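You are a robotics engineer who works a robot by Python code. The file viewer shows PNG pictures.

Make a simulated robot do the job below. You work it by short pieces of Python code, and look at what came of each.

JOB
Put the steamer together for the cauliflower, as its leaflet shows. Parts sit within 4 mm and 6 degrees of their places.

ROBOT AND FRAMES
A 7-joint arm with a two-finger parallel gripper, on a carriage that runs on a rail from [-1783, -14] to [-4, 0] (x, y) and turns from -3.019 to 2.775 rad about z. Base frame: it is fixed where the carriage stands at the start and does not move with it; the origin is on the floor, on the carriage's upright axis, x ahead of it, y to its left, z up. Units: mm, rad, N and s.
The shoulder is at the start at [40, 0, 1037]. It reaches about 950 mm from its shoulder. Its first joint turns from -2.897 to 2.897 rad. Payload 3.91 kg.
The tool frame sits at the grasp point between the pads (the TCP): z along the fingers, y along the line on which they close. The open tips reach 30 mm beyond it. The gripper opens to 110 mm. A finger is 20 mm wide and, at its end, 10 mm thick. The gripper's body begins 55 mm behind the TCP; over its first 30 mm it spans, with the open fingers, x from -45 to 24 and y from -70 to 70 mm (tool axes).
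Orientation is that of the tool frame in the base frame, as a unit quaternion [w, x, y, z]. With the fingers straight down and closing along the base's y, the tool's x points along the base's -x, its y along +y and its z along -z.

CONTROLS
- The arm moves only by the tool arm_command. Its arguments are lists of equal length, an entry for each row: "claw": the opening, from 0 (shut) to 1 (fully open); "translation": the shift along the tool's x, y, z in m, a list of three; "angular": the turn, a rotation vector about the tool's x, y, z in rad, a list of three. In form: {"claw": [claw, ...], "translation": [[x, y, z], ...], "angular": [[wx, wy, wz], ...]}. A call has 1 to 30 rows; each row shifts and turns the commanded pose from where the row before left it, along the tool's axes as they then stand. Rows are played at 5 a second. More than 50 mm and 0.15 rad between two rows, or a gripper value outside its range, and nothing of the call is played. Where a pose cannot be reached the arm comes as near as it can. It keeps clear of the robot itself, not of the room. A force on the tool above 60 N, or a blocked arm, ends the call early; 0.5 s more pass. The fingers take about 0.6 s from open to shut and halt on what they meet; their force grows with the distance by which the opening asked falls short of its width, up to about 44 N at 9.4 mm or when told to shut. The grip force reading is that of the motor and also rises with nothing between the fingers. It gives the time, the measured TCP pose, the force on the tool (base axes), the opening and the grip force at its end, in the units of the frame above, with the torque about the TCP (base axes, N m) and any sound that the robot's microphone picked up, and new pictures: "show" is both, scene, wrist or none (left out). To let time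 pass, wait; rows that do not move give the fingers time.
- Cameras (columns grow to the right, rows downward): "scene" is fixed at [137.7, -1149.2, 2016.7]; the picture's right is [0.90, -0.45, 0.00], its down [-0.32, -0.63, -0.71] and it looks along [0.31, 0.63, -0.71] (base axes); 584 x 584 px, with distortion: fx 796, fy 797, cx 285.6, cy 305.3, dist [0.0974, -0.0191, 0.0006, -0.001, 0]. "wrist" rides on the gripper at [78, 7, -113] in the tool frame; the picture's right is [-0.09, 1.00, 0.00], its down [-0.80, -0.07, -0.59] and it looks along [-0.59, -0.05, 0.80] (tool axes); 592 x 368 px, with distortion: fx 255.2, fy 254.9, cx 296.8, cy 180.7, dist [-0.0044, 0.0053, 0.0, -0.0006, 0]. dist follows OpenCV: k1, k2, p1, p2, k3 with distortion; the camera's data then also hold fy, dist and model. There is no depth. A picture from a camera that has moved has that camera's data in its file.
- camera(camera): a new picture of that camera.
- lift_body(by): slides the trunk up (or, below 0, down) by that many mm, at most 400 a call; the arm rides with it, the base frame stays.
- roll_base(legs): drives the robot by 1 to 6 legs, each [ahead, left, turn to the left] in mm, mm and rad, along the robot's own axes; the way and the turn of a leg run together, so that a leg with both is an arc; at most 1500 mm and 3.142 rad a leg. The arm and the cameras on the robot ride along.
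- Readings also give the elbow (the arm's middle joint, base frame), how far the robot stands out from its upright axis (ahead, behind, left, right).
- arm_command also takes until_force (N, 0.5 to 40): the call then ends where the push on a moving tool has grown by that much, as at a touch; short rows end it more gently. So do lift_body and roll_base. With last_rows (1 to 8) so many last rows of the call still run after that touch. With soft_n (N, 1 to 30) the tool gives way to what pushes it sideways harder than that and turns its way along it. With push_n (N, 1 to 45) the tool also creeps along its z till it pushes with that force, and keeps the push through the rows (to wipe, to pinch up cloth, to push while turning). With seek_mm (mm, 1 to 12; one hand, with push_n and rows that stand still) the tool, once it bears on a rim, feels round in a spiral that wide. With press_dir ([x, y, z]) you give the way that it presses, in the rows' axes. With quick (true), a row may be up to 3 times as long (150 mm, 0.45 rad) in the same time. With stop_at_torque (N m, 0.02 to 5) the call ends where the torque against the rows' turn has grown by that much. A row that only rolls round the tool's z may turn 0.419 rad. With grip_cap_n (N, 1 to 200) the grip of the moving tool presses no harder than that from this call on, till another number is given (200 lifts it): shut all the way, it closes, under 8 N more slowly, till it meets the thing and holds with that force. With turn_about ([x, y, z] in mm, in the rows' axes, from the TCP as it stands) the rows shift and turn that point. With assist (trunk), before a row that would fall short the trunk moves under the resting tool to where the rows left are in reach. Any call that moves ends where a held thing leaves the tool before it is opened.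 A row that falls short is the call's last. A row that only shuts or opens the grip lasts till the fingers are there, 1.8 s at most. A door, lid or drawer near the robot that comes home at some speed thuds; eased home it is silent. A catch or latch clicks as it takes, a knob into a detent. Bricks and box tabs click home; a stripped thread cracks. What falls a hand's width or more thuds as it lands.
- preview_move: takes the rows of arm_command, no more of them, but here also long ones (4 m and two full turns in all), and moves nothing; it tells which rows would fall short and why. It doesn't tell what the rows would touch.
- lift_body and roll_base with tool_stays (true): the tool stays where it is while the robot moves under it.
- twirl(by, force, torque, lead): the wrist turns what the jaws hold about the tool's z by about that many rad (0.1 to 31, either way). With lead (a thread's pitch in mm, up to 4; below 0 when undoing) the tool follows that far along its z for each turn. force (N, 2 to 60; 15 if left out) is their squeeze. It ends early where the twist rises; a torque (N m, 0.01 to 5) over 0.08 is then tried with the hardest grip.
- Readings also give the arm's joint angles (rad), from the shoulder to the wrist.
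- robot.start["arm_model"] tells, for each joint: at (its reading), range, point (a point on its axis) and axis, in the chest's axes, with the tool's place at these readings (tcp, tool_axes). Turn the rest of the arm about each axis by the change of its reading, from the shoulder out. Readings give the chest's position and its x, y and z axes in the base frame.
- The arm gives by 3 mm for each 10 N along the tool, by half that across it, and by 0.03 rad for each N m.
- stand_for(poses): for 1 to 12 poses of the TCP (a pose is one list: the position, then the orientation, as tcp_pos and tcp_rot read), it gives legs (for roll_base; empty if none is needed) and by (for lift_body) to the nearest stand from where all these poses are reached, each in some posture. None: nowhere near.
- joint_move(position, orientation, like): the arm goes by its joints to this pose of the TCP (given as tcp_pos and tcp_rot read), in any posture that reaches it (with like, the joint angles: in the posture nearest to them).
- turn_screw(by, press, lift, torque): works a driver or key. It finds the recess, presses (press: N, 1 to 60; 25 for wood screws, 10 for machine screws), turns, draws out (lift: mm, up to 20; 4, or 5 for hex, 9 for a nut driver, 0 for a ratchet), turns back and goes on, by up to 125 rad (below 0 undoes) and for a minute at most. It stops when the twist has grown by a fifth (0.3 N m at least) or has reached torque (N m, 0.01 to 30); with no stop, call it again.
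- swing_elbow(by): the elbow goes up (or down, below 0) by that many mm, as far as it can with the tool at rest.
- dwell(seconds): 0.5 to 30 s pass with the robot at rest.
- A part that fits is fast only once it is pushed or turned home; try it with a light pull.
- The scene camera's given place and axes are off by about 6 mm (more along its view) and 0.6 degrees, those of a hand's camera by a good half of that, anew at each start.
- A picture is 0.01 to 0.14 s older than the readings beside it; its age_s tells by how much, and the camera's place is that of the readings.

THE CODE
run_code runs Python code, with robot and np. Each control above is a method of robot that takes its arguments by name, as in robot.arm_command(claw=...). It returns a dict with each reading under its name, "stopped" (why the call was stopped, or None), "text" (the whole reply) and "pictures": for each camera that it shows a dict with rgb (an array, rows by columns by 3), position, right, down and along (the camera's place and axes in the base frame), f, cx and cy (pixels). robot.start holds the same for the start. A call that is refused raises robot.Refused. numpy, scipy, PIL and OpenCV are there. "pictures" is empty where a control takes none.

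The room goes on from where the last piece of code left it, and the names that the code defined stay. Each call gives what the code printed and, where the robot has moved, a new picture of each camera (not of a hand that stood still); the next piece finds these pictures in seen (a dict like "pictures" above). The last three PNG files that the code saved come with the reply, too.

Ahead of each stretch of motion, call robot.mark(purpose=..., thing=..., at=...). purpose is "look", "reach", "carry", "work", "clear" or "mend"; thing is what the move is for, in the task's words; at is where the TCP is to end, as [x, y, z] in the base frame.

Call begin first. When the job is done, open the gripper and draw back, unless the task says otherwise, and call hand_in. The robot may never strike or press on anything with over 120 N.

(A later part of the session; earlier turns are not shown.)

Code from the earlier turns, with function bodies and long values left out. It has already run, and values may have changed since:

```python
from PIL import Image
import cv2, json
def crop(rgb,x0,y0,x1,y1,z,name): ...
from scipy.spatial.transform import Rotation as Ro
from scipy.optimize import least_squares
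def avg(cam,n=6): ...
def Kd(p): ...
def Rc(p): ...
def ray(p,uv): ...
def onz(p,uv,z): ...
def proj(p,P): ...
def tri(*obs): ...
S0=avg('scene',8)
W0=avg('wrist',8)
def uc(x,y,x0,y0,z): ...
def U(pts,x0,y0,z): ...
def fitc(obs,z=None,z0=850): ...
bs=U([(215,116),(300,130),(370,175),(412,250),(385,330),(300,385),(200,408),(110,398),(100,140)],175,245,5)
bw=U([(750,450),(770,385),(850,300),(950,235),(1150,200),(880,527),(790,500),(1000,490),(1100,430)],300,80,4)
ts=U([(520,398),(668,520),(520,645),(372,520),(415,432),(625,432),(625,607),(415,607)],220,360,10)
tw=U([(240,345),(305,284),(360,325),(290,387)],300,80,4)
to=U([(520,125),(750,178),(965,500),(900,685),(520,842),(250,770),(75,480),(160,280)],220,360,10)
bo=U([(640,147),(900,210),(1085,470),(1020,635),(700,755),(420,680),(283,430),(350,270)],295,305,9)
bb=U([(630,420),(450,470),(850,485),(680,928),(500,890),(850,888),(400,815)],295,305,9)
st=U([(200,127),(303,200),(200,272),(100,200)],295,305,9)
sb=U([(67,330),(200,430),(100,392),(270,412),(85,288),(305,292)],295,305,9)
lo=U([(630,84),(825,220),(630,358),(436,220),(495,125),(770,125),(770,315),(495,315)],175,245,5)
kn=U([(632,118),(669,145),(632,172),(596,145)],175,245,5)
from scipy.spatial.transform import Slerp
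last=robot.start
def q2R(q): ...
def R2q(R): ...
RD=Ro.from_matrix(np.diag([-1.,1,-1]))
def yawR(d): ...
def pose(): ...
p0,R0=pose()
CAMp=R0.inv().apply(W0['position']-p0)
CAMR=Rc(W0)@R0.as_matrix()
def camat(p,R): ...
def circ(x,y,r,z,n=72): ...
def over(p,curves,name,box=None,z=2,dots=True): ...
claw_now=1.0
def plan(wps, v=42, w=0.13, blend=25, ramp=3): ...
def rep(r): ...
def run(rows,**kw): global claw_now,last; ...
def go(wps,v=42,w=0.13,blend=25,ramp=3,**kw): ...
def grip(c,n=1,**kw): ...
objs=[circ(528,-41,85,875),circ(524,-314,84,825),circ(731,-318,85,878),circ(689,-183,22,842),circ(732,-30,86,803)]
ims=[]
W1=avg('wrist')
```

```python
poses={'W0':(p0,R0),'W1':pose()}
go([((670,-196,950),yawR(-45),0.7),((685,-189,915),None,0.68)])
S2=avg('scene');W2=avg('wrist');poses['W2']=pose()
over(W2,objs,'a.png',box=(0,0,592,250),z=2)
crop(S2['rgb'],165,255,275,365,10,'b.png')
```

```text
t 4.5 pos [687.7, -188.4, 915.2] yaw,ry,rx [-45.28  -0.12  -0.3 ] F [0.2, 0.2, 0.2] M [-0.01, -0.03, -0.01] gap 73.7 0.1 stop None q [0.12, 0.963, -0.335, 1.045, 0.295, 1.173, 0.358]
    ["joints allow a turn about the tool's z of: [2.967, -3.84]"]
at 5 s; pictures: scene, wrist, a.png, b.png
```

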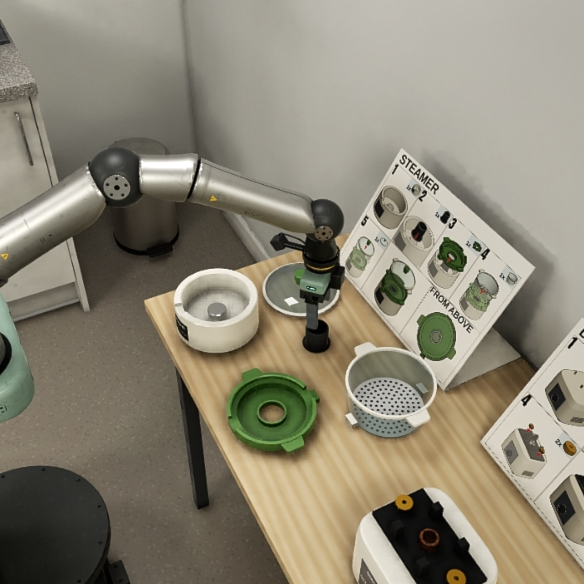

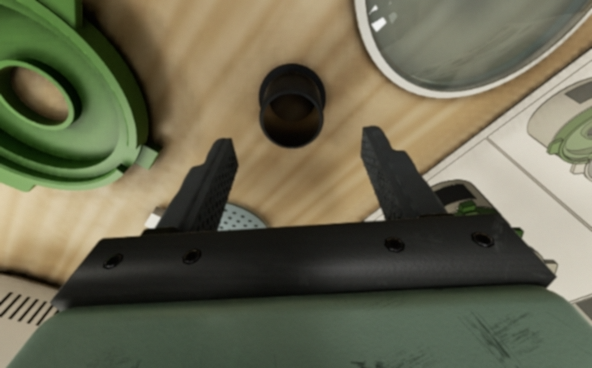

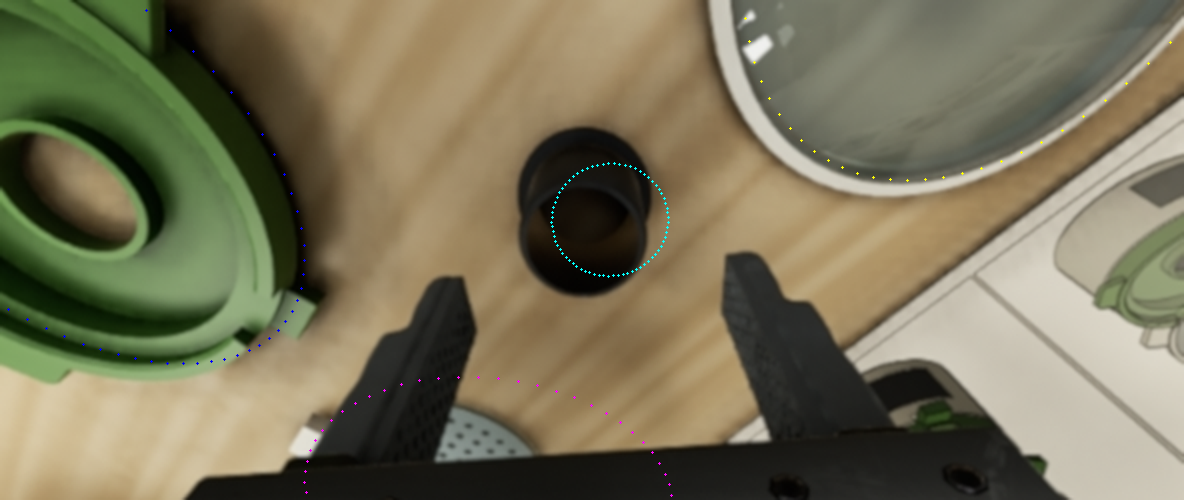

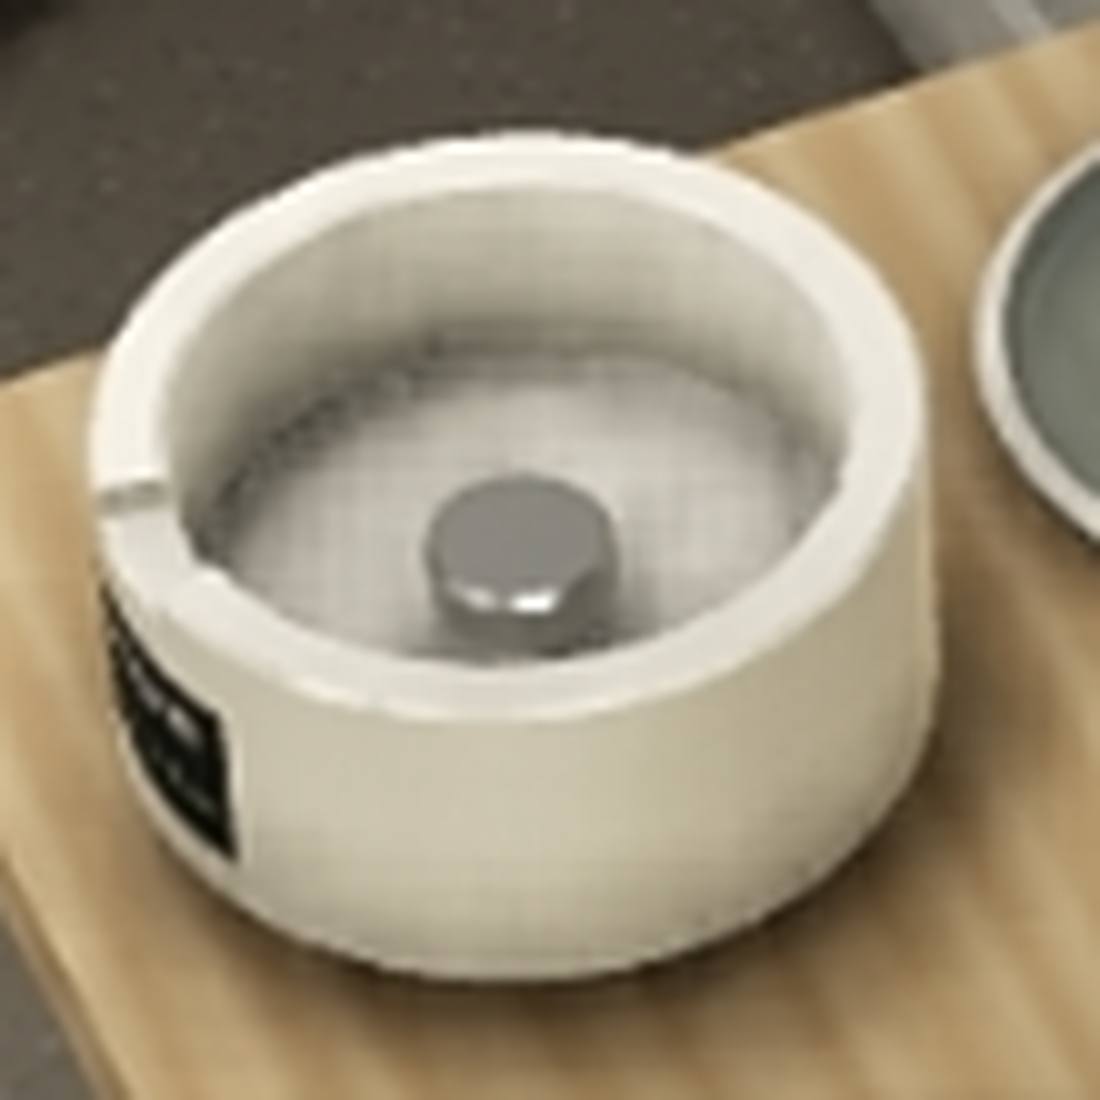

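```python
from scipy.ndimage import map_coordinates, gaussian_filter
IM={'S0':S0,'S2':S2,'W0':W0,'W1':W1,'W2':W2}
par=dict(bx=524,by=-45,bz=878,bR=86,bRi=70,tz=795,hz=835,hR=19,
 tx=519,ty=-319,trz=825,tR=84,tcz=817,tcR=29,tcRi=25,sx=685,sy=-190,sz=850,sR=22.5,sfR=29,sfz=799,lx=730,ly=-35,lz=805,lR=86)
for k in 'SW':
    for i in range(6): par[f'{k}c{i}']=0.
CIR={'brim':('bx','by','bR','bz'),'brimi':('bx','by','bRi','bz'),'bbot':('bx','by','bR','tz'),'heat':('bx','by','hR','hz'),
 'trim':('tx','ty','tR','trz'),'tcol':('tx','ty','tcR','tcz'),'stop':('sx','sy','sR','sz'),'sfl':('sx','sy','sfR','sfz'),'lid':('lx','ly','lR','lz')}
def cor(p,P=None):
    P=P or par;k='S' if p['f']>500 else 'W'
    d=np.array([P[f'{k}c{i}'] for i in range(6)]);M=Rc(p);c=dict(p)
    c['position']=np.array(p['position'])+d[:3]@M
    c['right'],c['down'],c['along']=Ro.from_rotvec(np.radians(d[3:])).as_matrix()@M;return c
OB=[('S2','brim',U([(530,131),(750,180),(900,320),(922,420),(870,560),(700,685),(480,722),(250,670),(90,460),(130,320),(300,182)],165,255,10)),
('S2','brimi',U([(520,188),(848,420),(500,662),(168,430),(270,255),(750,245),(750,590),(300,620)],165,255,10)),
('S2','bbot',U([(530,980),(300,925),(750,925),(900,790),(150,800)],165,255,10)),
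('S2','heat',U([(520,472),(615,540),(428,545),(520,605)],165,255,10)),
('S0','trim',to),('S0','tcol',ts),('S0','stop',st),('S0','sfl',sb),('S0','lid',lo),('W0','brim',bw),('W0','tcol',tw),
('W1','tcol',U([(293,272),(353,332),(295,392),(233,333)],180,0,3)),
('W1','trim',U([(103,320),(150,200),(215,152),(300,138),(400,180),(465,270),(460,400),(400,470),(230,485),(150,430)],180,0,3)),
('W1','brim',U([(745,390),(780,280),(870,175),(960,110),(1150,58),(1225,90),(1200,350),(1100,445),(990,497),(890,515)],180,0,3)),
('W1','heat',U([(875,305),(940,247),(976,280),(910,340)],180,0,3)),
('W2','stop',U([(584,180),(648,238),(584,297),(519,240)],0,0,2)),
('W2','sfl',U([(584,127),(517,195),(651,195),(537,147),(631,147)],0,0,2)),
('W2','tcol',U([(40,119),(148,220),(115,259)],0,0,2)),
('W2','lid',U([(710,10),(740,115),(800,172),(900,197),(1000,175),(1100,118),(1180,40)],0,0,2))]
def cres(c,uv,x,y,r,z):
    P=onz(c,uv,z);d=P[:,:2]-[x,y];a=np.arctan2(d[:,1],d[:,0])
    f=lambda a:proj(c,np.c_[x+r*np.cos(a),y+r*np.sin(a),np.full(len(a),z)])
    A=f(a);t=f(a+1e-3)-A;t/=np.linalg.norm(t,axis=1)[:,None]
    return (uv-A)[:,0]*t[:,1]-(uv-A)[:,1]*t[:,0]
EXTRA=[]
def BA(OB,free=None,show=True):
    keys=free or list(par)
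    def res(v,det=False):
        P=dict(par);P.update(zip(keys,v));C={k:cor(IM[k],P) for k in {o[0] for o in OB}};out=[]
        for im,cn,uv in OB:
            r=cres(C[im],uv,*[P[k] for k in CIR[cn]])
            if det: print(im,cn,len(r),'mean %.2f sd %.2f'%(r.mean(),r.std()))
            out.append(r/0.35*min(1,np.sqrt(12/len(r))))
        for f in EXTRA:
            r=f(P);out.append(r)
            if det:print('extra',r)
        out.append(np.array([P[f'Sc{i}'] for i in range(6)])/[4,4,8,.4,.4,.4]);out.append(np.array([P[f'Wc{i}'] for i in range(6)])/[2.5,2.5,4,.25,.25,.25])
        out.append((v-v0)/100)
        return np.concatenate(out)
    v0=np.array([par[k] for k in keys],float)
    r=least_squares(res,v0,loss='soft_l1',f_scale=2);par.update(zip(keys,r.x))
    sd=np.sqrt(np.diag(np.linalg.inv(r.jac.T@r.jac)))
    if show: res(r.x,True)
    print(', '.join(f'{k}={v:.2f}({s:.1f})' for k,v,s in zip(keys,r.x,sd)))
BA(OB)
def cur(*n): return [circ(*[par[k] for k in CIR[c]]) for c in (n or CIR)]
over(cor(S2),cur(),'a.png',box=(165,250,445,460),z=5)
over(cor(W1),cur(),'b.png',box=(180,0,592,250),z=3)
crop(W2['rgb'],150,50,450,240,5,'c.png')
```

```text
S2 brim 11 mean -0.17 sd 0.30
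S2 brimi 8 mean -0.03 sd 0.34
S2 bbot 5 mean 0.07 sd 0.46
S2 heat 4 mean -0.03 sd 0.49
S0 trim 8 mean -0.03 sd 0.39
S0 tcol 8 mean 0.12 sd 0.24
S0 stop 4 mean 0.01 sd 0.11
S0 sfl 6 mean -0.15 sd 0.15
S0 lid 8 mean 0.06 sd 0.34
W0 brim 9 mean 0.45 sd 0.99
W0 tcol 4 mean -0.54 sd 0.59
W1 tcol 4 mean 0.05 sd 0.40
W1 trim 10 mean 0.02 sd 0.57
W1 brim 10 mean -0.12 sd 0.70
W1 heat 4 mean 0.01 sd 0.23
W2 stop 4 mean -0.04 sd 0.58
W2 sfl 5 mean 0.06 sd 0.22
W2 tcol 3 mean -0.02 sd 0.05
W2 lid 7 mean -0.08 sd 0.96
bx=523.95(1.3), by=-60.09(1.4), bz=891.11(3.6), bR=83.80(0.3), bRi=68.82(0.4), tz=814.79(3.7), hz=854.10(3.7), hR=19.09(0.2), tx=522.45(1.1), ty=-322.91(0.8), trz=834.81(3.4), tR=82.94(0.3), tcz=821.41(3.3), tcR=28.45(0.2), tcRi=25.00(100.0), sx=685.14(0.8), sy=-195.89(1.0), sz=854.58(3.4), sR=22.54(0.2), sfR=28.43(0.2), sfz=809.92(3.5), lx=724.90(1.1), ly=-48.32(1.5), lz=819.26(3.6), lR=84.89(0.5), Sc0=-1.35(3.3), Sc1=-1.82(3.4), Sc2=-3.98(4.4), Sc3=0.13(0.1), Sc4=-0.13(0.1), Sc5=0.12(0.1), Wc0=-1.80(1.0), Wc1=1.04(2.1), Wc2=5.44(3.0), Wc3=0.69(0.1), Wc4=-0.11(0.1), Wc5=-0.12(0.1)
at 5 s; pictures: a.png, b.png, c.png
```

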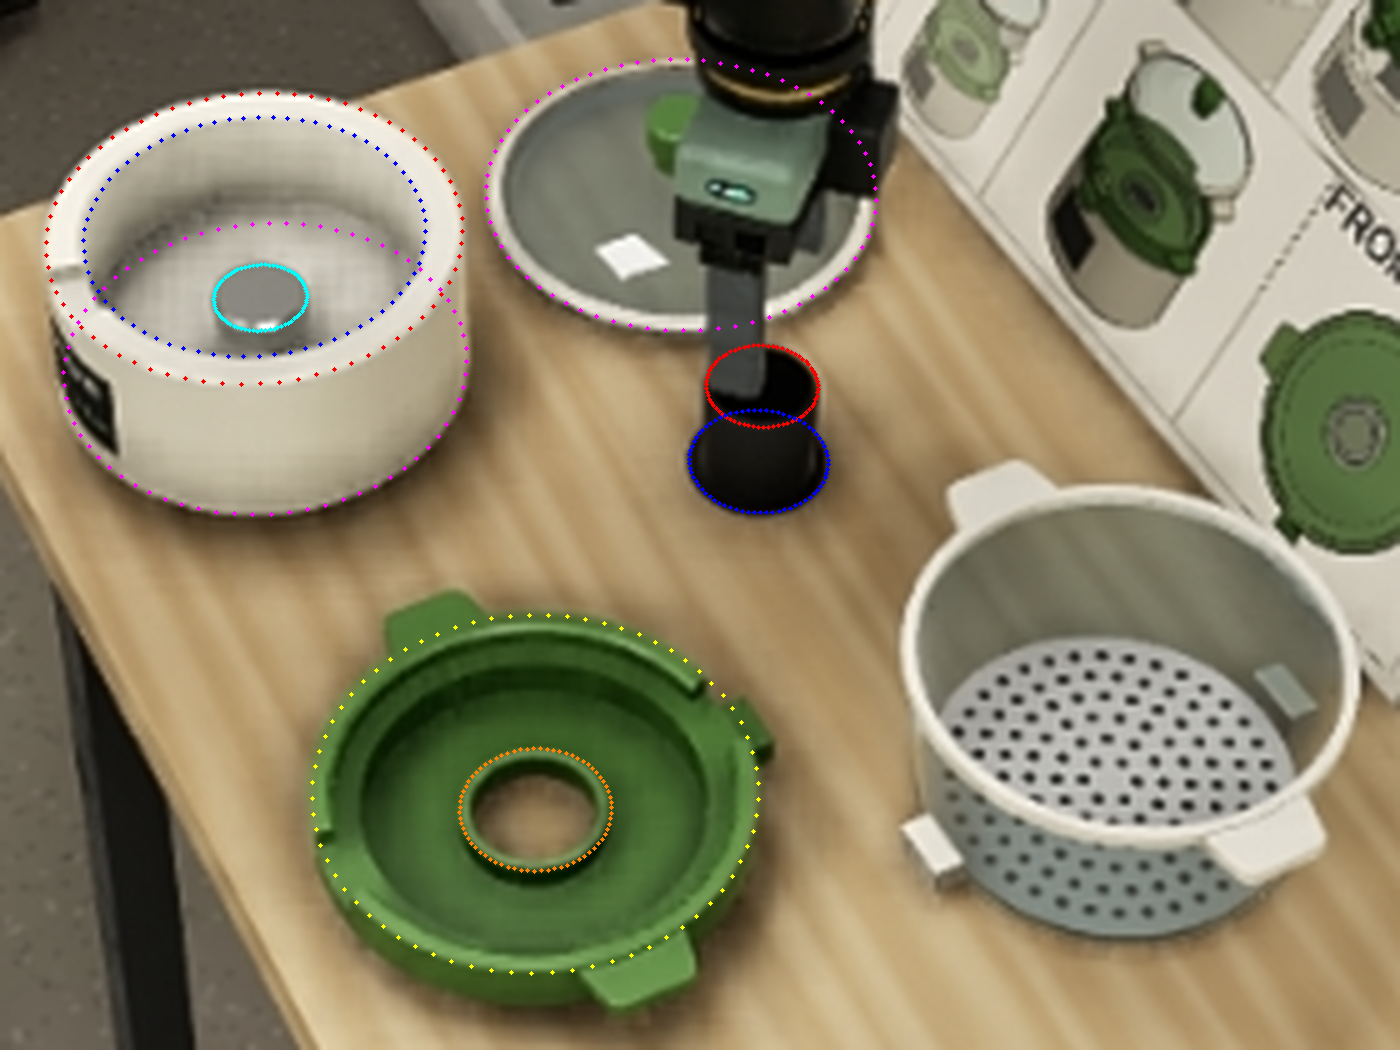

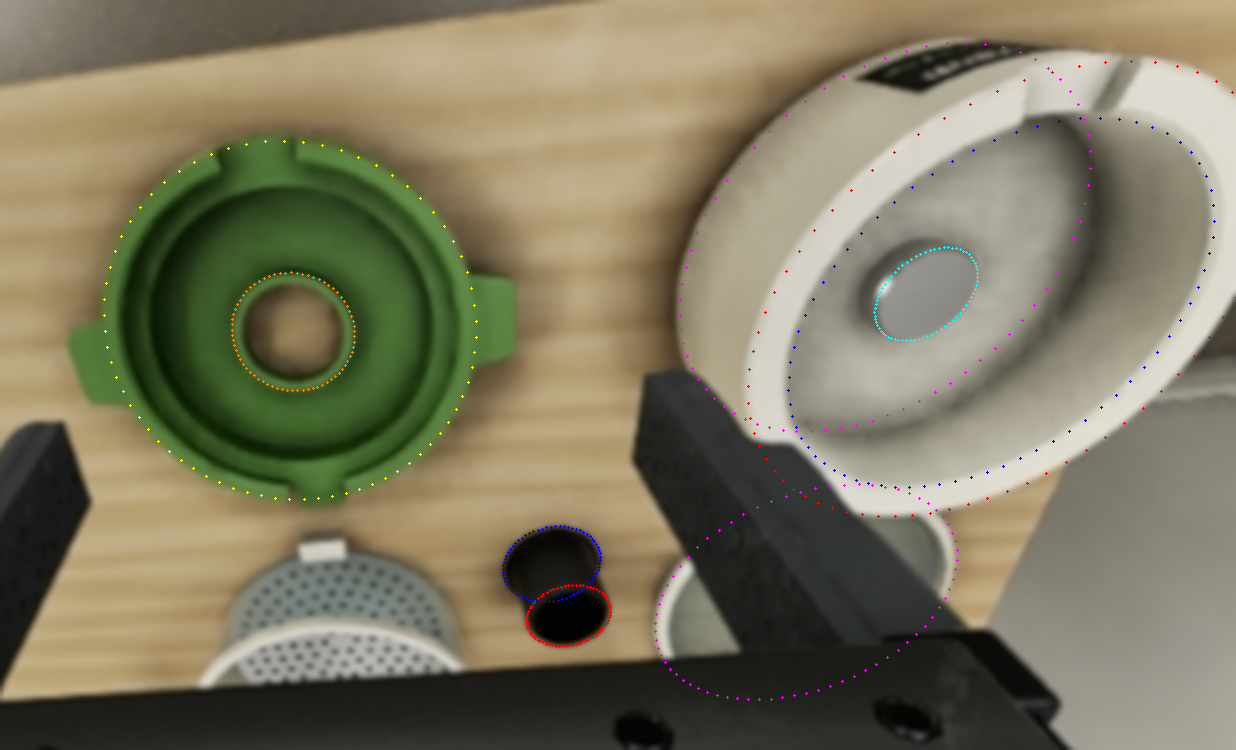

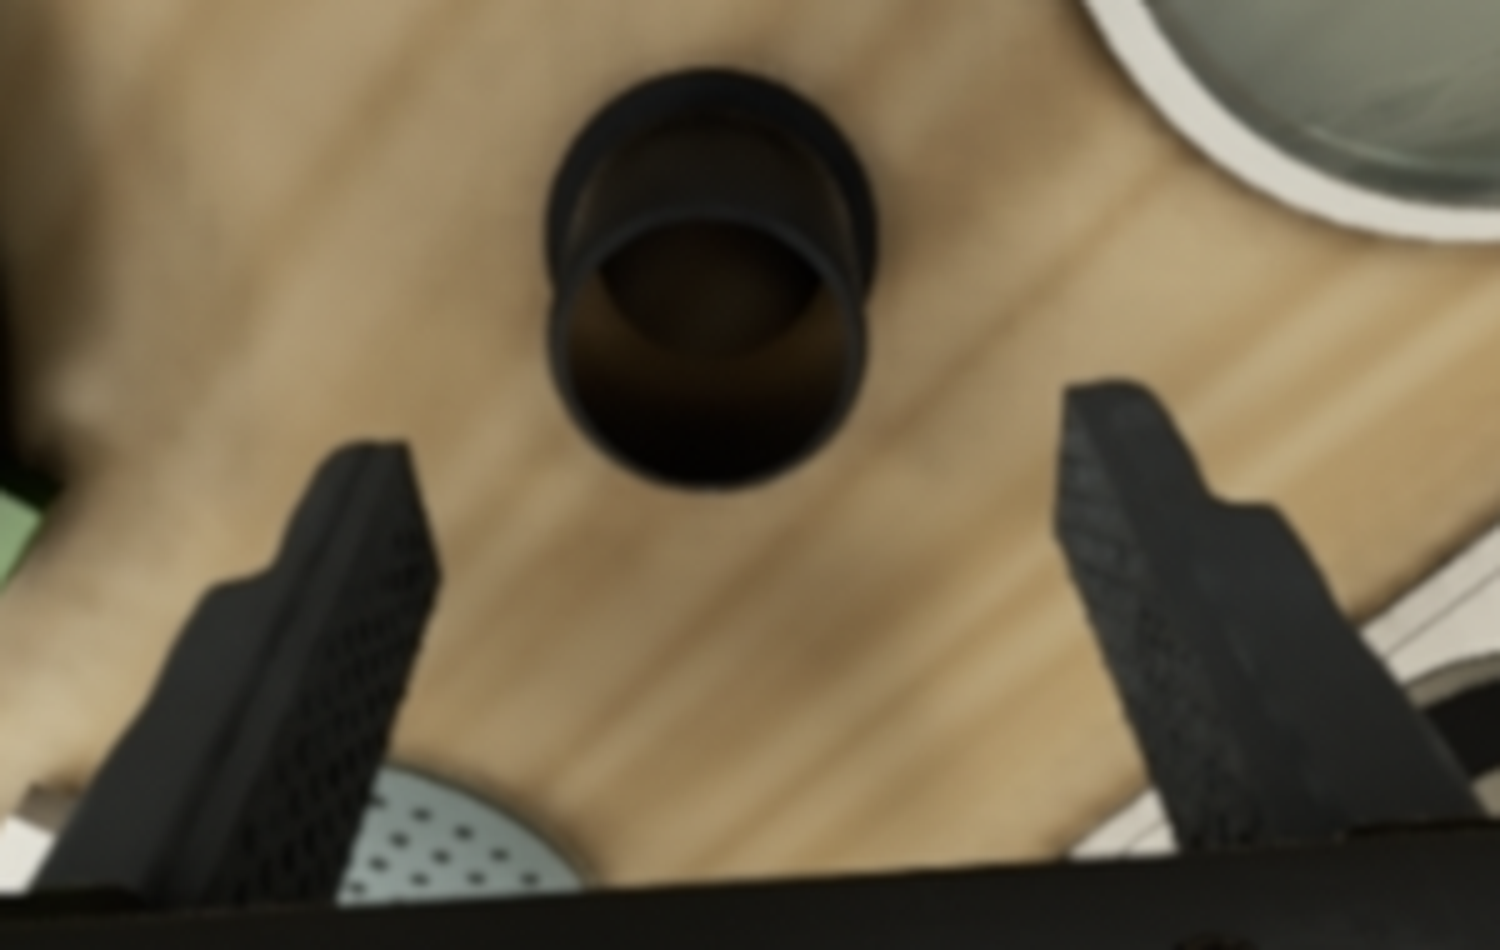

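```python
tips=U([(408,442),(441,578),(1065,387),(1055,530)],150,50,5)
pw,Rw=poses['W2']
TIP=np.array([[10,-36.85,30],[-10,-36.85,30],[10,36.85,30],[-10,36.85,30]])
print(tips,proj(W2,pw+Rw.apply(TIP)),proj(cor(W2),pw+Rw.apply(TIP)))
def snap(p,uv,nrm,rng=2.0):
    img=p['rgb'].astype(float)
    s=np.arange(-rng-1,rng+1.01,0.1);out=[];mag=[]
    for u,n in zip(uv,nrm):
        t=np.array([-n[1],n[0]]);prof=0
        for k in (-1,0,1):
            q=u+s[:,None]*n+k*t
            prof=prof+np.stack([map_coordinates(p['_sp'][c],[q[:,1],q[:,0]],order=3,prefilter=False,mode='nearest') for c in range(3)],1)/3
        g=np.linalg.norm(prof[10:]-prof[:-10],axis=1);ss=s[5:-5];i=g.argmax()
        out.append(u+ss[i]*n);mag.append(g[i] if 2<i<len(g)-3 else 0)
    return np.array(out),np.array(mag)
from scipy.ndimage import spline_filter
def edges(im,cn,rngs,rng=1.8,thr=14,step=4):
    p=IM[im]
    if '_sp' not in p or p.get('_id') is not p['rgb']: p['_sp']=[spline_filter(p['rgb'][...,c].astype(float)) for c in range(3)];p['_id']=p['rgb']
    x,y,r,z=[par[k] for k in CIR[cn]];c=cor(p)
    a=np.radians(np.concatenate([np.arange(a0,a1,step) for a0,a1 in rngs]))
    f=lambda a:proj(c,np.c_[x+r*np.cos(a),y+r*np.sin(a),np.full(len(a),z)])
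    A=f(a);t=f(a+1e-3)-A;t/=np.linalg.norm(t,axis=1)[:,None];h,w=p['rgb'].shape[:2]
    ok=(A[:,0]>4)&(A[:,1]>4)&(A[:,0]<w-5)&(A[:,1]<h-5)
    e,m=snap(p,A[ok],np.c_[t[:,1],-t[:,0]][ok],rng);return (im,cn,e[m>thr])
par.update(tlR=66,tlz=828,hR2=19);CIR['tled']=('tx','ty','tlR','tlz');CIR['tcoli']=('tx','ty','tcRi','tcz')
OB.append(('S0','tled',U([(520,230),(172,500),(860,470),(280,310),(740,295),(520,812)][:5],220,360,10)))
OB.append(('W1','tled',U([(290,186),(150,320),(432,320),(300,460),(200,420),(400,410)],180,0,3)))
BA(OB,free=['tlR','tlz'],show=False)
SPEC=[('S2','brim',[(-60,165),(200,300)]),('S2','brimi',[(-160,160)]),('S2','bbot',[(200,320)]),('S2','heat',[(0,150)]),
('S0','trim',[(20,70),(115,160)]),('S0','tled',[(-10,170)]),('S0','tcol',[(170,340)]),('S0','tcoli',[(-10,150)]),('S0','stop',[(-20,150)]),('S0','sfl',[(140,300)]),('S0','lid',[(0,360)]),
('W0','brim',[(-150,40)]),('W0','brimi',[(-150,40)]),('W0','tled',[(-120,30)]),
('W1','brim',[(-160,-60),(-20,70)]),('W1','brimi',[(-160,-60),(-20,70)]),('W1','bbot',[(200,250)]),('W1','heat',[(-30,130)]),('W1','tled',[(0,360)]),('W1','tcol',[(0,360)]),('W1','tcoli',[(0,360)]),('W1','trim',[(15,70),(-70,-15)]),
('W2','stop',[(-125,35)]),('W2','sfl',[(50,220)]),('W2','tcol',[(0,120)]),('W2','tcoli',[(0,360)]),('W2','lid',[(180,360)]),('W2','trim',[(-60,-15)])]
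EXTRA[:]=[lambda P:((proj(cor(W2,P),pw+Rw.apply(TIP))-tips)/1.0).ravel()]
for it in range(2):
    OB2=[edges(*s) for s in SPEC];OB2=[o for o in OB2 if len(o[2])>2]
    BA(OB2,show=it==1)
```

```text
[[231.2 138. ]
 [237.8 165.2]
 [362.6 127. ]
 [360.6 155.6]] [[237.67 132.93]
 [244.47 160.5 ]
 [358.62 123.12]
 [356.91 152.03]] [[237.79 126.34]
 [244.91 155.19]
 [363.53 115.82]
 [361.33 146.13]]
tlR=64.56(0.2), tlz=825.63(0.7)
bx=516.92(0.8), by=-61.62(0.7), bz=884.98(1.4), bR=84.32(0.2), bRi=69.13(0.2), tz=808.34(1.4), hz=848.57(1.5), hR=19.83(0.4), tx=517.39(0.7), ty=-323.86(0.4), trz=827.45(1.2), tR=84.74(0.3), tcz=813.63(1.1), tcR=28.22(0.1), tcRi=24.41(0.1), sx=682.12(0.4), sy=-194.12(0.6), sz=844.16(1.3), sR=23.44(0.3), sfR=29.00(0.2), sfz=799.59(1.2), lx=722.09(0.7), ly=-45.70(0.9), lz=808.30(1.3), lR=84.11(0.4), Sc0=-12.74(3.7), Sc1=4.45(3.4), Sc2=-12.50(3.4), Sc3=0.12(0.1), Sc4=-0.37(0.1), Sc5=0.64(0.1), Wc0=-2.34(0.5), Wc1=-4.13(0.5), Wc2=7.01(1.5), Wc3=0.25(0.1), Wc4=-0.05(0.1), Wc5=0.09(0.1), tlR=65.44(0.2), tlz=819.17(1.2), hR2=19.00(100.0)
S2 brim 82 mean -0.16 sd 0.30
S2 brimi 80 mean -0.20 sd 0.23
S2 bbot 30 mean -0.06 sd 0.13
S2 heat 38 mean -0.05 sd 0.12
S0 trim 24 mean 0.10 sd 0.13
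S0 tled 45 mean -0.04 sd 0.12
S0 tcol 41 mean 0.20 sd 0.38
S0 tcoli 40 mean 0.02 sd 0.09
S0 stop 43 mean 0.04 sd 0.18
S0 sfl 40 mean -0.03 sd 0.35
S0 lid 81 mean 0.19 sd 0.52
W0 brim 39 mean -0.16 sd 0.53
W0 brimi 48 mean -0.04 sd 0.25
W0 tled 25 mean -0.22 sd 0.17
W1 brim 45 mean 0.15 sd 0.15
W1 brimi 48 mean 0.19 sd 0.31
W1 bbot 13 mean 0.03 sd 0.07
W1 heat 34 mean 0.02 sd 0.14
W1 tled 90 mean 0.17 sd 0.19
W1 tcol 56 mean 0.05 sd 0.11
W1 tcoli 52 mean 0.20 sd 0.09
W1 trim 22 mean 0.35 sd 0.12
W2 stop 40 mean -0.02 sd 0.14
W2 sfl 43 mean 0.01 sd 0.13
W2 tcol 30 mean -0.12 sd 0.10
W2 tcoli 49 mean -0.16 sd 0.19
W2 lid 31 mean -0.08 sd 0.41
W2 trim 10 mean -0.36 sd 0.13
extra [ 6.85 -1.86  7.4  -0.15  4.63 -0.88  4.04  0.9 ]
bx=517.95(0.8), by=-62.68(0.7), bz=883.64(1.4), bR=84.22(0.2), bRi=69.06(0.2), tz=807.36(1.5), hz=847.13(1.5), hR=19.89(0.3), tx=518.90(0.7), ty=-324.47(0.4), trz=827.87(1.3), tR=83.72(0.3), tcz=812.56(1.1), tcR=28.20(0.1), tcRi=24.10(0.1), sx=682.54(0.4), sy=-194.95(0.6), sz=843.55(1.3), sR=23.15(0.3), sfR=28.75(0.2), sfz=798.89(1.2), lx=722.14(0.7), ly=-47.80(1.0), lz=808.32(1.4), lR=83.34(0.4), Sc0=-6.89(3.4), Sc1=6.02(3.4), Sc2=-8.45(3.5), Sc3=0.10(0.1), Sc4=-0.20(0.1), Sc5=0.72(0.1), Wc0=-2.55(0.5), Wc1=-4.72(0.5), Wc2=9.54(1.6), Wc3=0.37(0.1), Wc4=-0.05(0.0), Wc5=0.14(0.1), tlR=65.34(0.2), tlz=817.91(1.3), hR2=19.00(100.0)
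at 5 s; pictures: none, as the robot has not moved
```

```python
print(camat(*poses['W2'])['position'],W2['position'],camat(*poses['W1'])['position'],W1['position'])
# track the commanded pose
def chain(cp,cR,mp,mR,tp,tR): return cp+cR.apply(mR.inv().apply(np.array(tp)-mp)),cR*mR.inv()*tR
cmd=chain(np.array([465,-285,1055.]),yawR(-2),*poses['W1'],(685,-189,915),yawR(-45))
print(cmd[0])
def meas(): return np.array(last['tcp_pos'],float),q2R(last['tcp_rot'])
def pose(): return cmd
def run(rows,**kw):
    global last,claw_now,cmd
    n=len(rows['claw'])
    for i in range(0,n,30):
        last=robot.arm_command(**{k:v[i:i+30] for k,v in rows.items()},**kw); claw_now=rows['claw'][min(n,i+30)-1]
        if last['stopped']:break
    if last['stopped'] or any(k in kw for k in('push_n','soft_n')): cmd=meas()
    else:
        p,R=cmd
        for t,a in zip(rows['translation'],rows['angular']): p=p+R.apply(t)*1000;R=R*Ro.from_rotvec(a)
        cmd=(p,R)
    rep(last);return last
def shot(k):
    IM['S%d'%k]=avg('scene');IM['W%d'%k]=avg('wrist');poses['W%d'%k]=meas();return IM['S%d'%k],IM['W%d'%k]
robot.mark(purpose="reach",thing="black steam sleeve",at=[683,-195,851])
go([((683,-195,890),yawR(-45)),((683,-195,851),None)],v=25)
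S3,W3=shot(3)
over(cor(W3),cur('stop','sfl'),'a.png',box=(150,50,450,240),z=5)
```

```text
[ 637.14 -130.24 1028.09] [ 637.9 -129.9 1028.4] [ 388.71 -279.62 1169.6 ] [ 386.6 -277.7 1167.7]
[ 686.83 -189.04  914.88]
t 5.8 pos [682.9, -194.8, 850.6] yaw,ry,rx [-44.82  -0.02  -0.26] F [0.5, 0.5, 0.2] M [0.03, 0.01, -0.03] gap 73.7 0.1 stop None q [0.136, 1.033, -0.314, 1.091, 0.305, 1.056, 0.328]
    ["joints allow a turn about the tool's z of: [2.967, -3.84]"]
at 6 s; pictures: scene, wrist, a.png
```

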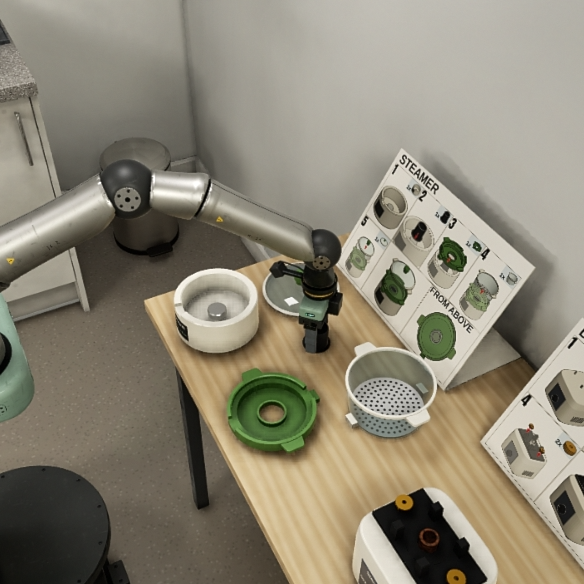

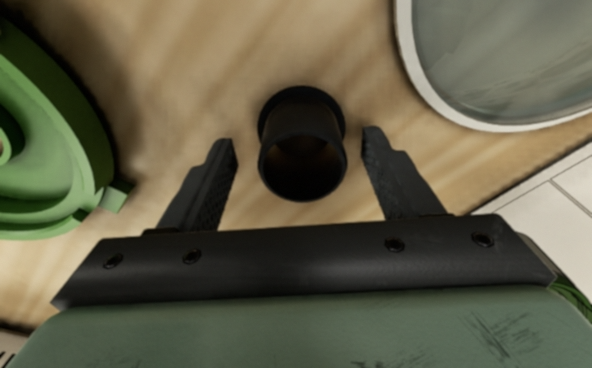

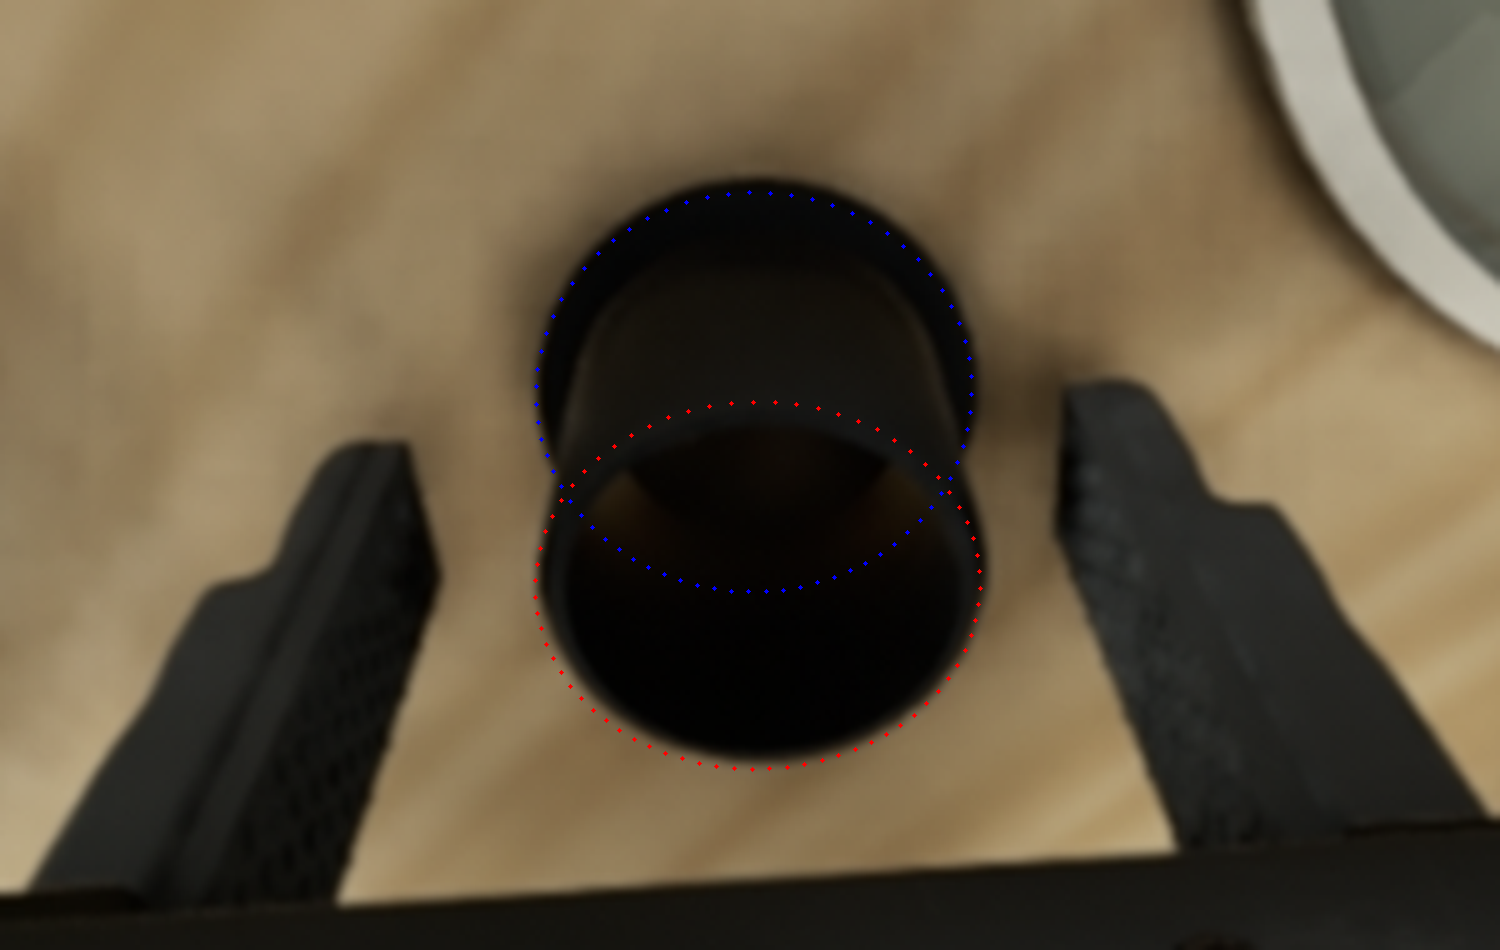

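```python
import time
def toolof(W):
    R=Ro.from_matrix(Rc(W).T@CAMR);return np.array(W['position'])-R.apply(CAMp),R
def shot(k):
    robot.camera(camera='scene');IM['S%d'%k]=avg('scene');IM['W%d'%k]=avg('wrist');poses['W%d'%k]=toolof(IM['W%d'%k]);return IM['S%d'%k],IM['W%d'%k]
for k in ('W1','W2','W3'):
    poses[k]=toolof(IM[k]);print(k,poses[k][0],(poses[k][1]*RD.inv()).as_euler('zyx',degrees=True))
pw,Rw=poses['W2']
tips1=U([(63,423),(91,503),(644,375),(634,460)],180,0,3)
par.update(tipz=30,tipe=0,tipw=10)
def tipres(P):
    out=[]
    for g,t in((73.7,tips),(110.1,tips1)):
        h=g/2+P['tipe'];w=P['tipw'];T=np.array([[w,-h,P['tipz']],[-w,-h,P['tipz']],[w,h,P['tipz']],[-w,h,P['tipz']]])
        out.append(((proj(cor(W2,P),pw+Rw.apply(T))-t)/0.7).ravel())
    return np.r_[np.concatenate(out),(P['tipz']-30)/3]
EXTRA[:]=[tipres]
SPEC+=[('W3','stop',[(-125,35)],3.5),('W3','sfl',[(60,210)],3.5),('W3','lid',[(180,360)],3.5)]
for it in range(3):
    OB2=[edges(*s) for s in SPEC];OB2=[o for o in OB2 if len(o[2])>2]
    BA(OB2,show=it==2)
```

```text
W1 [ 462.43 -285.3  1054.23] [-1.75  0.15 -0.26]
W2 [ 688.23 -188.37  915.57] [-45.34  -0.03  -0.44]
W3 [ 683.31 -192.88  850.93] [-44.86  -0.04  -0.4 ]
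bx=517.09(0.8), by=-57.30(0.5), bz=891.84(2.6), bR=85.08(0.2), bRi=69.89(0.2), tz=814.84(2.6), hz=855.53(2.6), hR=19.79(0.3), tx=515.80(0.5), ty=-321.28(0.3), trz=833.01(2.5), tR=84.96(0.3), tcz=817.93(2.5), tcR=28.50(0.1), tcRi=24.39(0.1), sx=683.20(0.4), sy=-191.12(0.5), sz=851.21(2.5), sR=23.28(0.2), sfR=29.45(0.1), sfz=804.27(2.5), lx=725.08(0.6), ly=-41.07(0.7), lz=814.73(2.6), lR=85.01(0.3), Sc0=-21.16(3.8), Sc1=10.82(3.8), Sc2=-30.48(3.1), Sc3=-0.34(0.1), Sc4=-0.63(0.1), Sc5=0.39(0.1), Wc0=-0.15(0.3), Wc1=0.11(1.5), Wc2=0.05(2.2), Wc3=-0.16(0.1), Wc4=-0.02(0.0), Wc5=-0.42(0.1), tlR=66.04(0.2), tlz=823.55(2.5), hR2=19.00(100.0), tipz=26.11(2.5), tipe=2.59(0.6), tipw=9.70(0.2)
bx=517.21(0.8), by=-57.07(0.5), bz=891.42(2.5), bR=85.09(0.2), bRi=69.94(0.2), tz=814.19(2.6), hz=855.08(2.6), hR=19.78(0.3), tx=515.63(0.5), ty=-321.21(0.3), trz=832.43(2.5), tR=85.08(0.3), tcz=817.49(2.4), tcR=28.50(0.1), tcRi=24.41(0.1), sx=683.33(0.4), sy=-191.18(0.5), sz=850.80(2.5), sR=23.25(0.2), sfR=29.53(0.1), sfz=803.54(2.5), lx=725.97(0.6), ly=-40.80(0.7), lz=812.94(2.6), lR=85.16(0.3), Sc0=-21.90(3.8), Sc1=7.50(3.6), Sc2=-31.90(3.1), Sc3=-0.22(0.1), Sc4=-0.67(0.1), Sc5=0.31(0.1), Wc0=-0.08(0.3), Wc1=0.03(1.4), Wc2=0.23(2.1), Wc3=-0.19(0.1), Wc4=-0.01(0.0), Wc5=-0.45(0.1), tlR=66.05(0.2), tlz=823.19(2.5), hR2=19.00(100.0), tipz=26.43(2.4), tipe=2.62(0.5), tipw=9.70(0.2)
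S2 brim 82 mean -0.30 sd 0.32
S2 brimi 80 mean -0.24 sd 0.26
S2 bbot 30 mean -0.10 sd 0.13
S2 heat 38 mean -0.09 sd 0.07
S0 trim 22 mean 0.00 sd 0.19
S0 tled 45 mean -0.10 sd 0.13
S0 tcol 41 mean 0.14 sd 0.38
S0 tcoli 40 mean -0.01 sd 0.11
S0 stop 43 mean 0.41 sd 0.14
S0 sfl 40 mean 0.21 sd 0.37
S0 lid 84 mean 0.29 sd 0.55
W0 brim 41 mean -0.14 sd 0.70
W0 brimi 48 mean -0.17 sd 0.56
W0 tled 25 mean -0.27 sd 0.10
W1 brim 45 mean 0.24 sd 0.35
W1 brimi 48 mean 0.34 sd 0.36
W1 bbot 13 mean 0.06 sd 0.10
W1 heat 35 mean 0.06 sd 0.19
W1 tled 90 mean 0.27 sd 0.35
W1 tcol 62 mean 0.02 sd 0.15
W1 tcoli 62 mean 0.30 sd 0.19
W1 trim 22 mean 0.66 sd 0.17
W2 stop 40 mean 0.00 sd 0.18
W2 sfl 43 mean 0.28 sd 0.18
W2 tcol 30 mean -0.05 sd 0.10
W2 tcoli 50 mean -0.18 sd 0.14
W2 lid 31 mean -0.73 sd 0.56
W2 trim 10 mean -0.52 sd 0.14
W3 stop 40 mean -0.11 sd 0.14
W3 sfl 38 mean -0.26 sd 0.22
W3 lid 26 mean 0.49 sd 0.96
extra [ 1.93  0.62  2.82  0.27  2.86 -0.41  2.97 -0.67  3.49  0.56  3.3   0.5
  2.22 -1.03  1.05 -0.42 -1.04]
bx=517.13(0.8), by=-56.85(0.5), bz=890.95(2.5), bR=85.13(0.2), bRi=69.97(0.2), tz=813.58(2.5), hz=854.61(2.5), hR=19.79(0.3), tx=515.40(0.5), ty=-321.18(0.3), trz=832.17(2.4), tR=85.05(0.3), tcz=817.14(2.4), tcR=28.52(0.1), tcRi=24.42(0.1), sx=683.30(0.4), sy=-191.15(0.5), sz=850.51(2.4), sR=23.23(0.2), sfR=29.58(0.1), sfz=803.02(2.4), lx=726.41(0.6), ly=-40.65(0.7), lz=811.70(2.5), lR=85.14(0.3), Sc0=-22.83(3.8), Sc1=5.20(3.3), Sc2=-32.98(3.0), Sc3=-0.13(0.1), Sc4=-0.70(0.1), Sc5=0.29(0.1), Wc0=-0.07(0.3), Wc1=-0.12(1.4), Wc2=0.30(2.1), Wc3=-0.22(0.1), Wc4=-0.01(0.0), Wc5=-0.46(0.1), tlR=66.08(0.2), tlz=822.81(2.4), hR2=19.00(100.0), tipz=26.89(2.4), tipe=2.72(0.5), tipw=9.72(0.2)
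at 6 s; pictures: none, as the robot has not moved
```

```python
r=robot.camera(camera='wrist');print(r['text']);print(r['pictures']['wrist']['position'],seen['wrist']['position'],W3['position'])
print(CAMp,CAMR)
RE={'W0':([307.4,-456.2,1131.5],R0),'W1':([464.4,-286.5,1056.0],Ro.from_euler('zyx',[-1.6,.23,0],degrees=True)*RD),'W2':([687.7,-188.4,915.2],Ro.from_euler('zyx',[-45.28,-.12,-.3],degrees=True)*RD),'W3':meas()}
for k,(p,R) in RE.items():
    print(k,R.inv().apply(IM[k]['position']-p),np.degrees(Ro.from_matrix((Rc(IM[k])@R.as_matrix())@CAMR.T).as_rotvec()))
```

```text
taken
[ 632.5 -134.9  963.8] [ 632.5 -134.9  963.8] [ 632.5 -134.9  963.8]
[  76.31    4.75 -113.3 ] [[-0.09  1.   -0.  ]
 [-0.8  -0.07 -0.59]
 [-0.59 -0.05  0.81]]
W0 [  76.31    4.75 -113.3 ] [-0.  0.  0.]
W1 [  78.46    6.61 -111.39] [0.11 0.29 0.03]
W2 [  76.02    5.53 -113.61] [0.05 0.15 0.05]
W3 [  77.59    6.63 -113.48] [0.12 0.09 0.01]
at 6 s; pictures: none, as the robot has not moved
```

```python
CAMp=np.array([77.7,6.7,-113.0]);CAMR=Ro.from_rotvec(np.radians([.07,.13,.02])).as_matrix()@CAMR
def rebase(k,p,R):
    W=IM[k];W.setdefault('raw',{a:W[a] for a in('position','right','down','along')});p=np.array(p,float)
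    c=camat(p,R);W['position']=0.8*c['position']+0.2*W['raw']['position']
    W['right'],W['down'],W['along']=Ro.from_matrix([Rc(c),Rc(W['raw'])]).mean().as_matrix();W['key']=k;poses[k]=(p,R)
    for i in range(6):par.setdefault(f'n{k}_{i}',0.)
for k,(p,R) in RE.items():rebase(k,p,R)
def cor(p,P=None):
    P=P or par;k='S' if p['f']>500 else 'W'
    d=np.array([P[f'{k}c{i}'] for i in range(6)]);M=Rc(p);c=dict(p)
    if p.get('key'):d=d+[P[f"n{p['key']}_{i}"] for i in range(6)]
    c['position']=np.array(p['position'])+d[:3]@M
    c['right'],c['down'],c['along']=Ro.from_rotvec(np.radians(d[3:])).as_matrix()@M;return c
_camat=camat
def camat(p,R): c=_camat(p,R);c['key']=None;return c
def shot(k):
    IM['S%d'%k]=avg('scene');IM['W%d'%k]=avg('wrist');rebase('W%d'%k,*meas());return IM['S%d'%k],IM['W%d'%k]
TC=camat(np.zeros(3),Ro.identity())
def tipres(P):
    out=[]
    for g,t in((73.7,tips),(110.1,tips1)):
        h=g/2+P['tipe'];w=P['tipw'];T=np.array([[w,-h,P['tipz']],[-w,-h,P['tipz']],[w,h,P['tipz']],[-w,h,P['tipz']]])
        out.append(((proj(cor(TC,P),T)-t)/1.0).ravel())
    return np.r_[np.concatenate(out),(P['tipz']-30)/2]
EXTRA[:]=[tipres]
def BA(OB,free=None,show=True):
    keys=free or list(par);nk=[k for k in keys if k.startswith('nW')]
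    def res(v,det=False):
        P=dict(par);P.update(zip(keys,v));C={k:cor(IM[k],P) for k in {o[0] for o in OB}};out=[];txt=[]
        for im,cn,uv in OB:
            r=cres(C[im],uv,*[P[k] for k in CIR[cn]]);m=r.mean()
            if det: txt.append(f'{im} {cn} {len(r)} {m:.2f}/{r.std():.2f}')
            out.append((r-m)/0.3*min(1,np.sqrt(12/len(r))));out.append([m/0.35])
        if det:print('; '.join(txt))
        for f in EXTRA:
            r=f(P);out.append(r)
            if det:print('extra',r)
        out.append(np.array([P[f'Sc{i}'] for i in range(6)])/[4,4,8,.4,.4,.4]);out.append(np.array([P[f'Wc{i}'] for i in range(6)])/[2.5,2.5,4,.25,.25,.25])
        out.append([P[k]/(0.5 if int(k[-1])<3 else 0.08) for k in nk])
        out.append((v-v0)/100)
        return np.concatenate(out)
    v0=np.array([par[k] for k in keys],float)
    r=least_squares(res,v0,loss='soft_l1',f_scale=2.5,max_nfev=12);par.update(zip(keys,r.x))
    sd=np.sqrt(np.diag(np.linalg.inv(r.jac.T@r.jac)))
    if show:
        res(r.x,True);print(', '.join(f'{k}={v:.2f}({s:.1f})' for k,v,s in zip(keys,r.x,sd) if k not in nk))
for it in range(2):
    OB2=[edges(*s) for s in SPEC];OB2=[o for o in OB2 if len(o[2])>2]
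    BA(OB2,show=it==1)
```

```text
S2 brim 82 -0.10/0.27; S2 brimi 80 0.07/0.19; S2 bbot 30 -0.05/0.13; S2 heat 38 0.10/0.09; S0 trim 24 -0.03/0.11; S0 tled 45 -0.13/0.09; S0 tcol 41 0.24/0.37; S0 tcoli 40 -0.17/0.06; S0 stop 43 0.19/0.17; S0 sfl 40 -0.02/0.32; S0 lid 84 0.44/0.48; W0 brim 39 -0.19/0.52; W0 brimi 48 0.18/0.16; W0 tled 25 -0.04/0.11; W1 brim 45 -0.17/0.23; W1 brimi 48 0.32/0.16; W1 bbot 13 -0.16/0.06; W1 heat 34 -0.03/0.12; W1 tled 90 0.14/0.10; W1 tcol 54 -0.03/0.09; W1 tcoli 66 0.01/0.09; W1 trim 22 0.11/0.11; W2 stop 40 0.01/0.20; W2 sfl 43 0.23/0.16; W2 tcol 30 -0.18/0.07; W2 tcoli 54 -0.16/0.10; W2 lid 31 -0.78/0.28; W2 trim 11 -0.03/0.08; W3 stop 40 -0.12/0.16; W3 sfl 38 -0.20/0.14; W3 lid 24 0.27/0.95
extra [-0.39  0.03  0.27 -0.27  0.02  0.21  0.03 -0.07 -0.02 -0.15 -0.03 -0.24
  0.39 -0.08 -0.6   0.25 -0.52]
bx=520.24(1.3), by=-56.92(1.4), bz=886.68(2.7), bR=84.87(0.5), bRi=70.13(0.5), tz=809.94(2.9), hz=850.24(2.8), hR=20.02(0.4), tx=519.95(1.0), ty=-321.01(0.7), trz=830.18(2.3), tR=84.16(0.3), tcz=814.98(2.3), tcR=28.17(0.2), tcRi=24.09(0.2), sx=684.10(0.9), sy=-191.90(0.8), sz=848.00(2.4), sR=22.69(0.2), sfR=28.81(0.2), sfz=801.65(2.4), lx=724.94(1.2), ly=-43.31(1.4), lz=809.52(2.7), lR=84.37(0.7), Sc0=-0.60(3.0), Sc1=-0.95(3.2), Sc2=-14.87(4.4), Sc3=0.16(0.1), Sc4=0.01(0.1), Sc5=0.29(0.1), Wc0=-0.54(0.4), Wc1=-1.87(1.1), Wc2=6.22(2.5), Wc3=0.24(0.1), Wc4=-0.12(0.1), Wc5=-0.12(0.1), tlR=65.75(0.4), tlz=820.22(2.3), hR2=19.00(100.0), tipz=28.95(1.8), tipe=1.68(0.8), tipw=9.51(0.3)
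at 6 s; pictures: none, as the robot has not moved
```

```python
d=cmd[1].inv().apply(np.array([684.1,-192.1,851])-cmd[0])/1000
run(dict(claw=[0.5,0,0],translation=[d.tolist(),[0,0,0],[0,0,0]],angular=[[0,0,0]]*3),grip_cap_n=25)
S4,W4=shot(4)
if 38<last['finger_gap']<48:
    robot.mark(purpose="carry",thing="black steam sleeve",at=[520,-57,886])
    go([((684,-192,960),None),((560,-90,968),None),((520.2,-57,960),None),((520.2,-57,915),None)],v=36,blend=45)
    S5,W5=shot(5)
    over(cor(W4),cur('stop','sfl'),'a.png',box=(200,40,400,240),z=5)
    over(cor(W5),cur('brim','brimi','heat'),'b.png',box=(100,0,500,250),z=3)
    crop(S5['rgb'],165,255,275,365,9,'c.png')
```

```text
t 7.8 pos [684.6, -192.3, 851.8] yaw,ry,rx [-44.82  -0.12  -0.3 ] F [0.5, 0.0, 0.2] M [0.01, -0.03, 0.01] gap 45.4 26.6 stop None q [0.131, 1.035, -0.314, 1.087, 0.305, 1.058, 0.333]
    ['mean force: [-0.19, 0.0, -0.08]', "joints allow a turn about the tool's z of: [2.967, -3.84]"]
t 10.8 pos [520.8, -57.8, 914.4] yaw,ry,rx [-44.92   0.19  -0.17] F [-0.6, 0.2, 0.0] M [-0.01, -0.04, 0.01] gap 45.5 26.3 stop None q [-0.173, 0.51, -0.365, 1.902, 0.246, 0.777, 0.456]
    ["joints allow a turn about the tool's z of: [3.142, -4.538]"]
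at 11 s; pictures: scene, wrist, a.png, b.png, c.png
```

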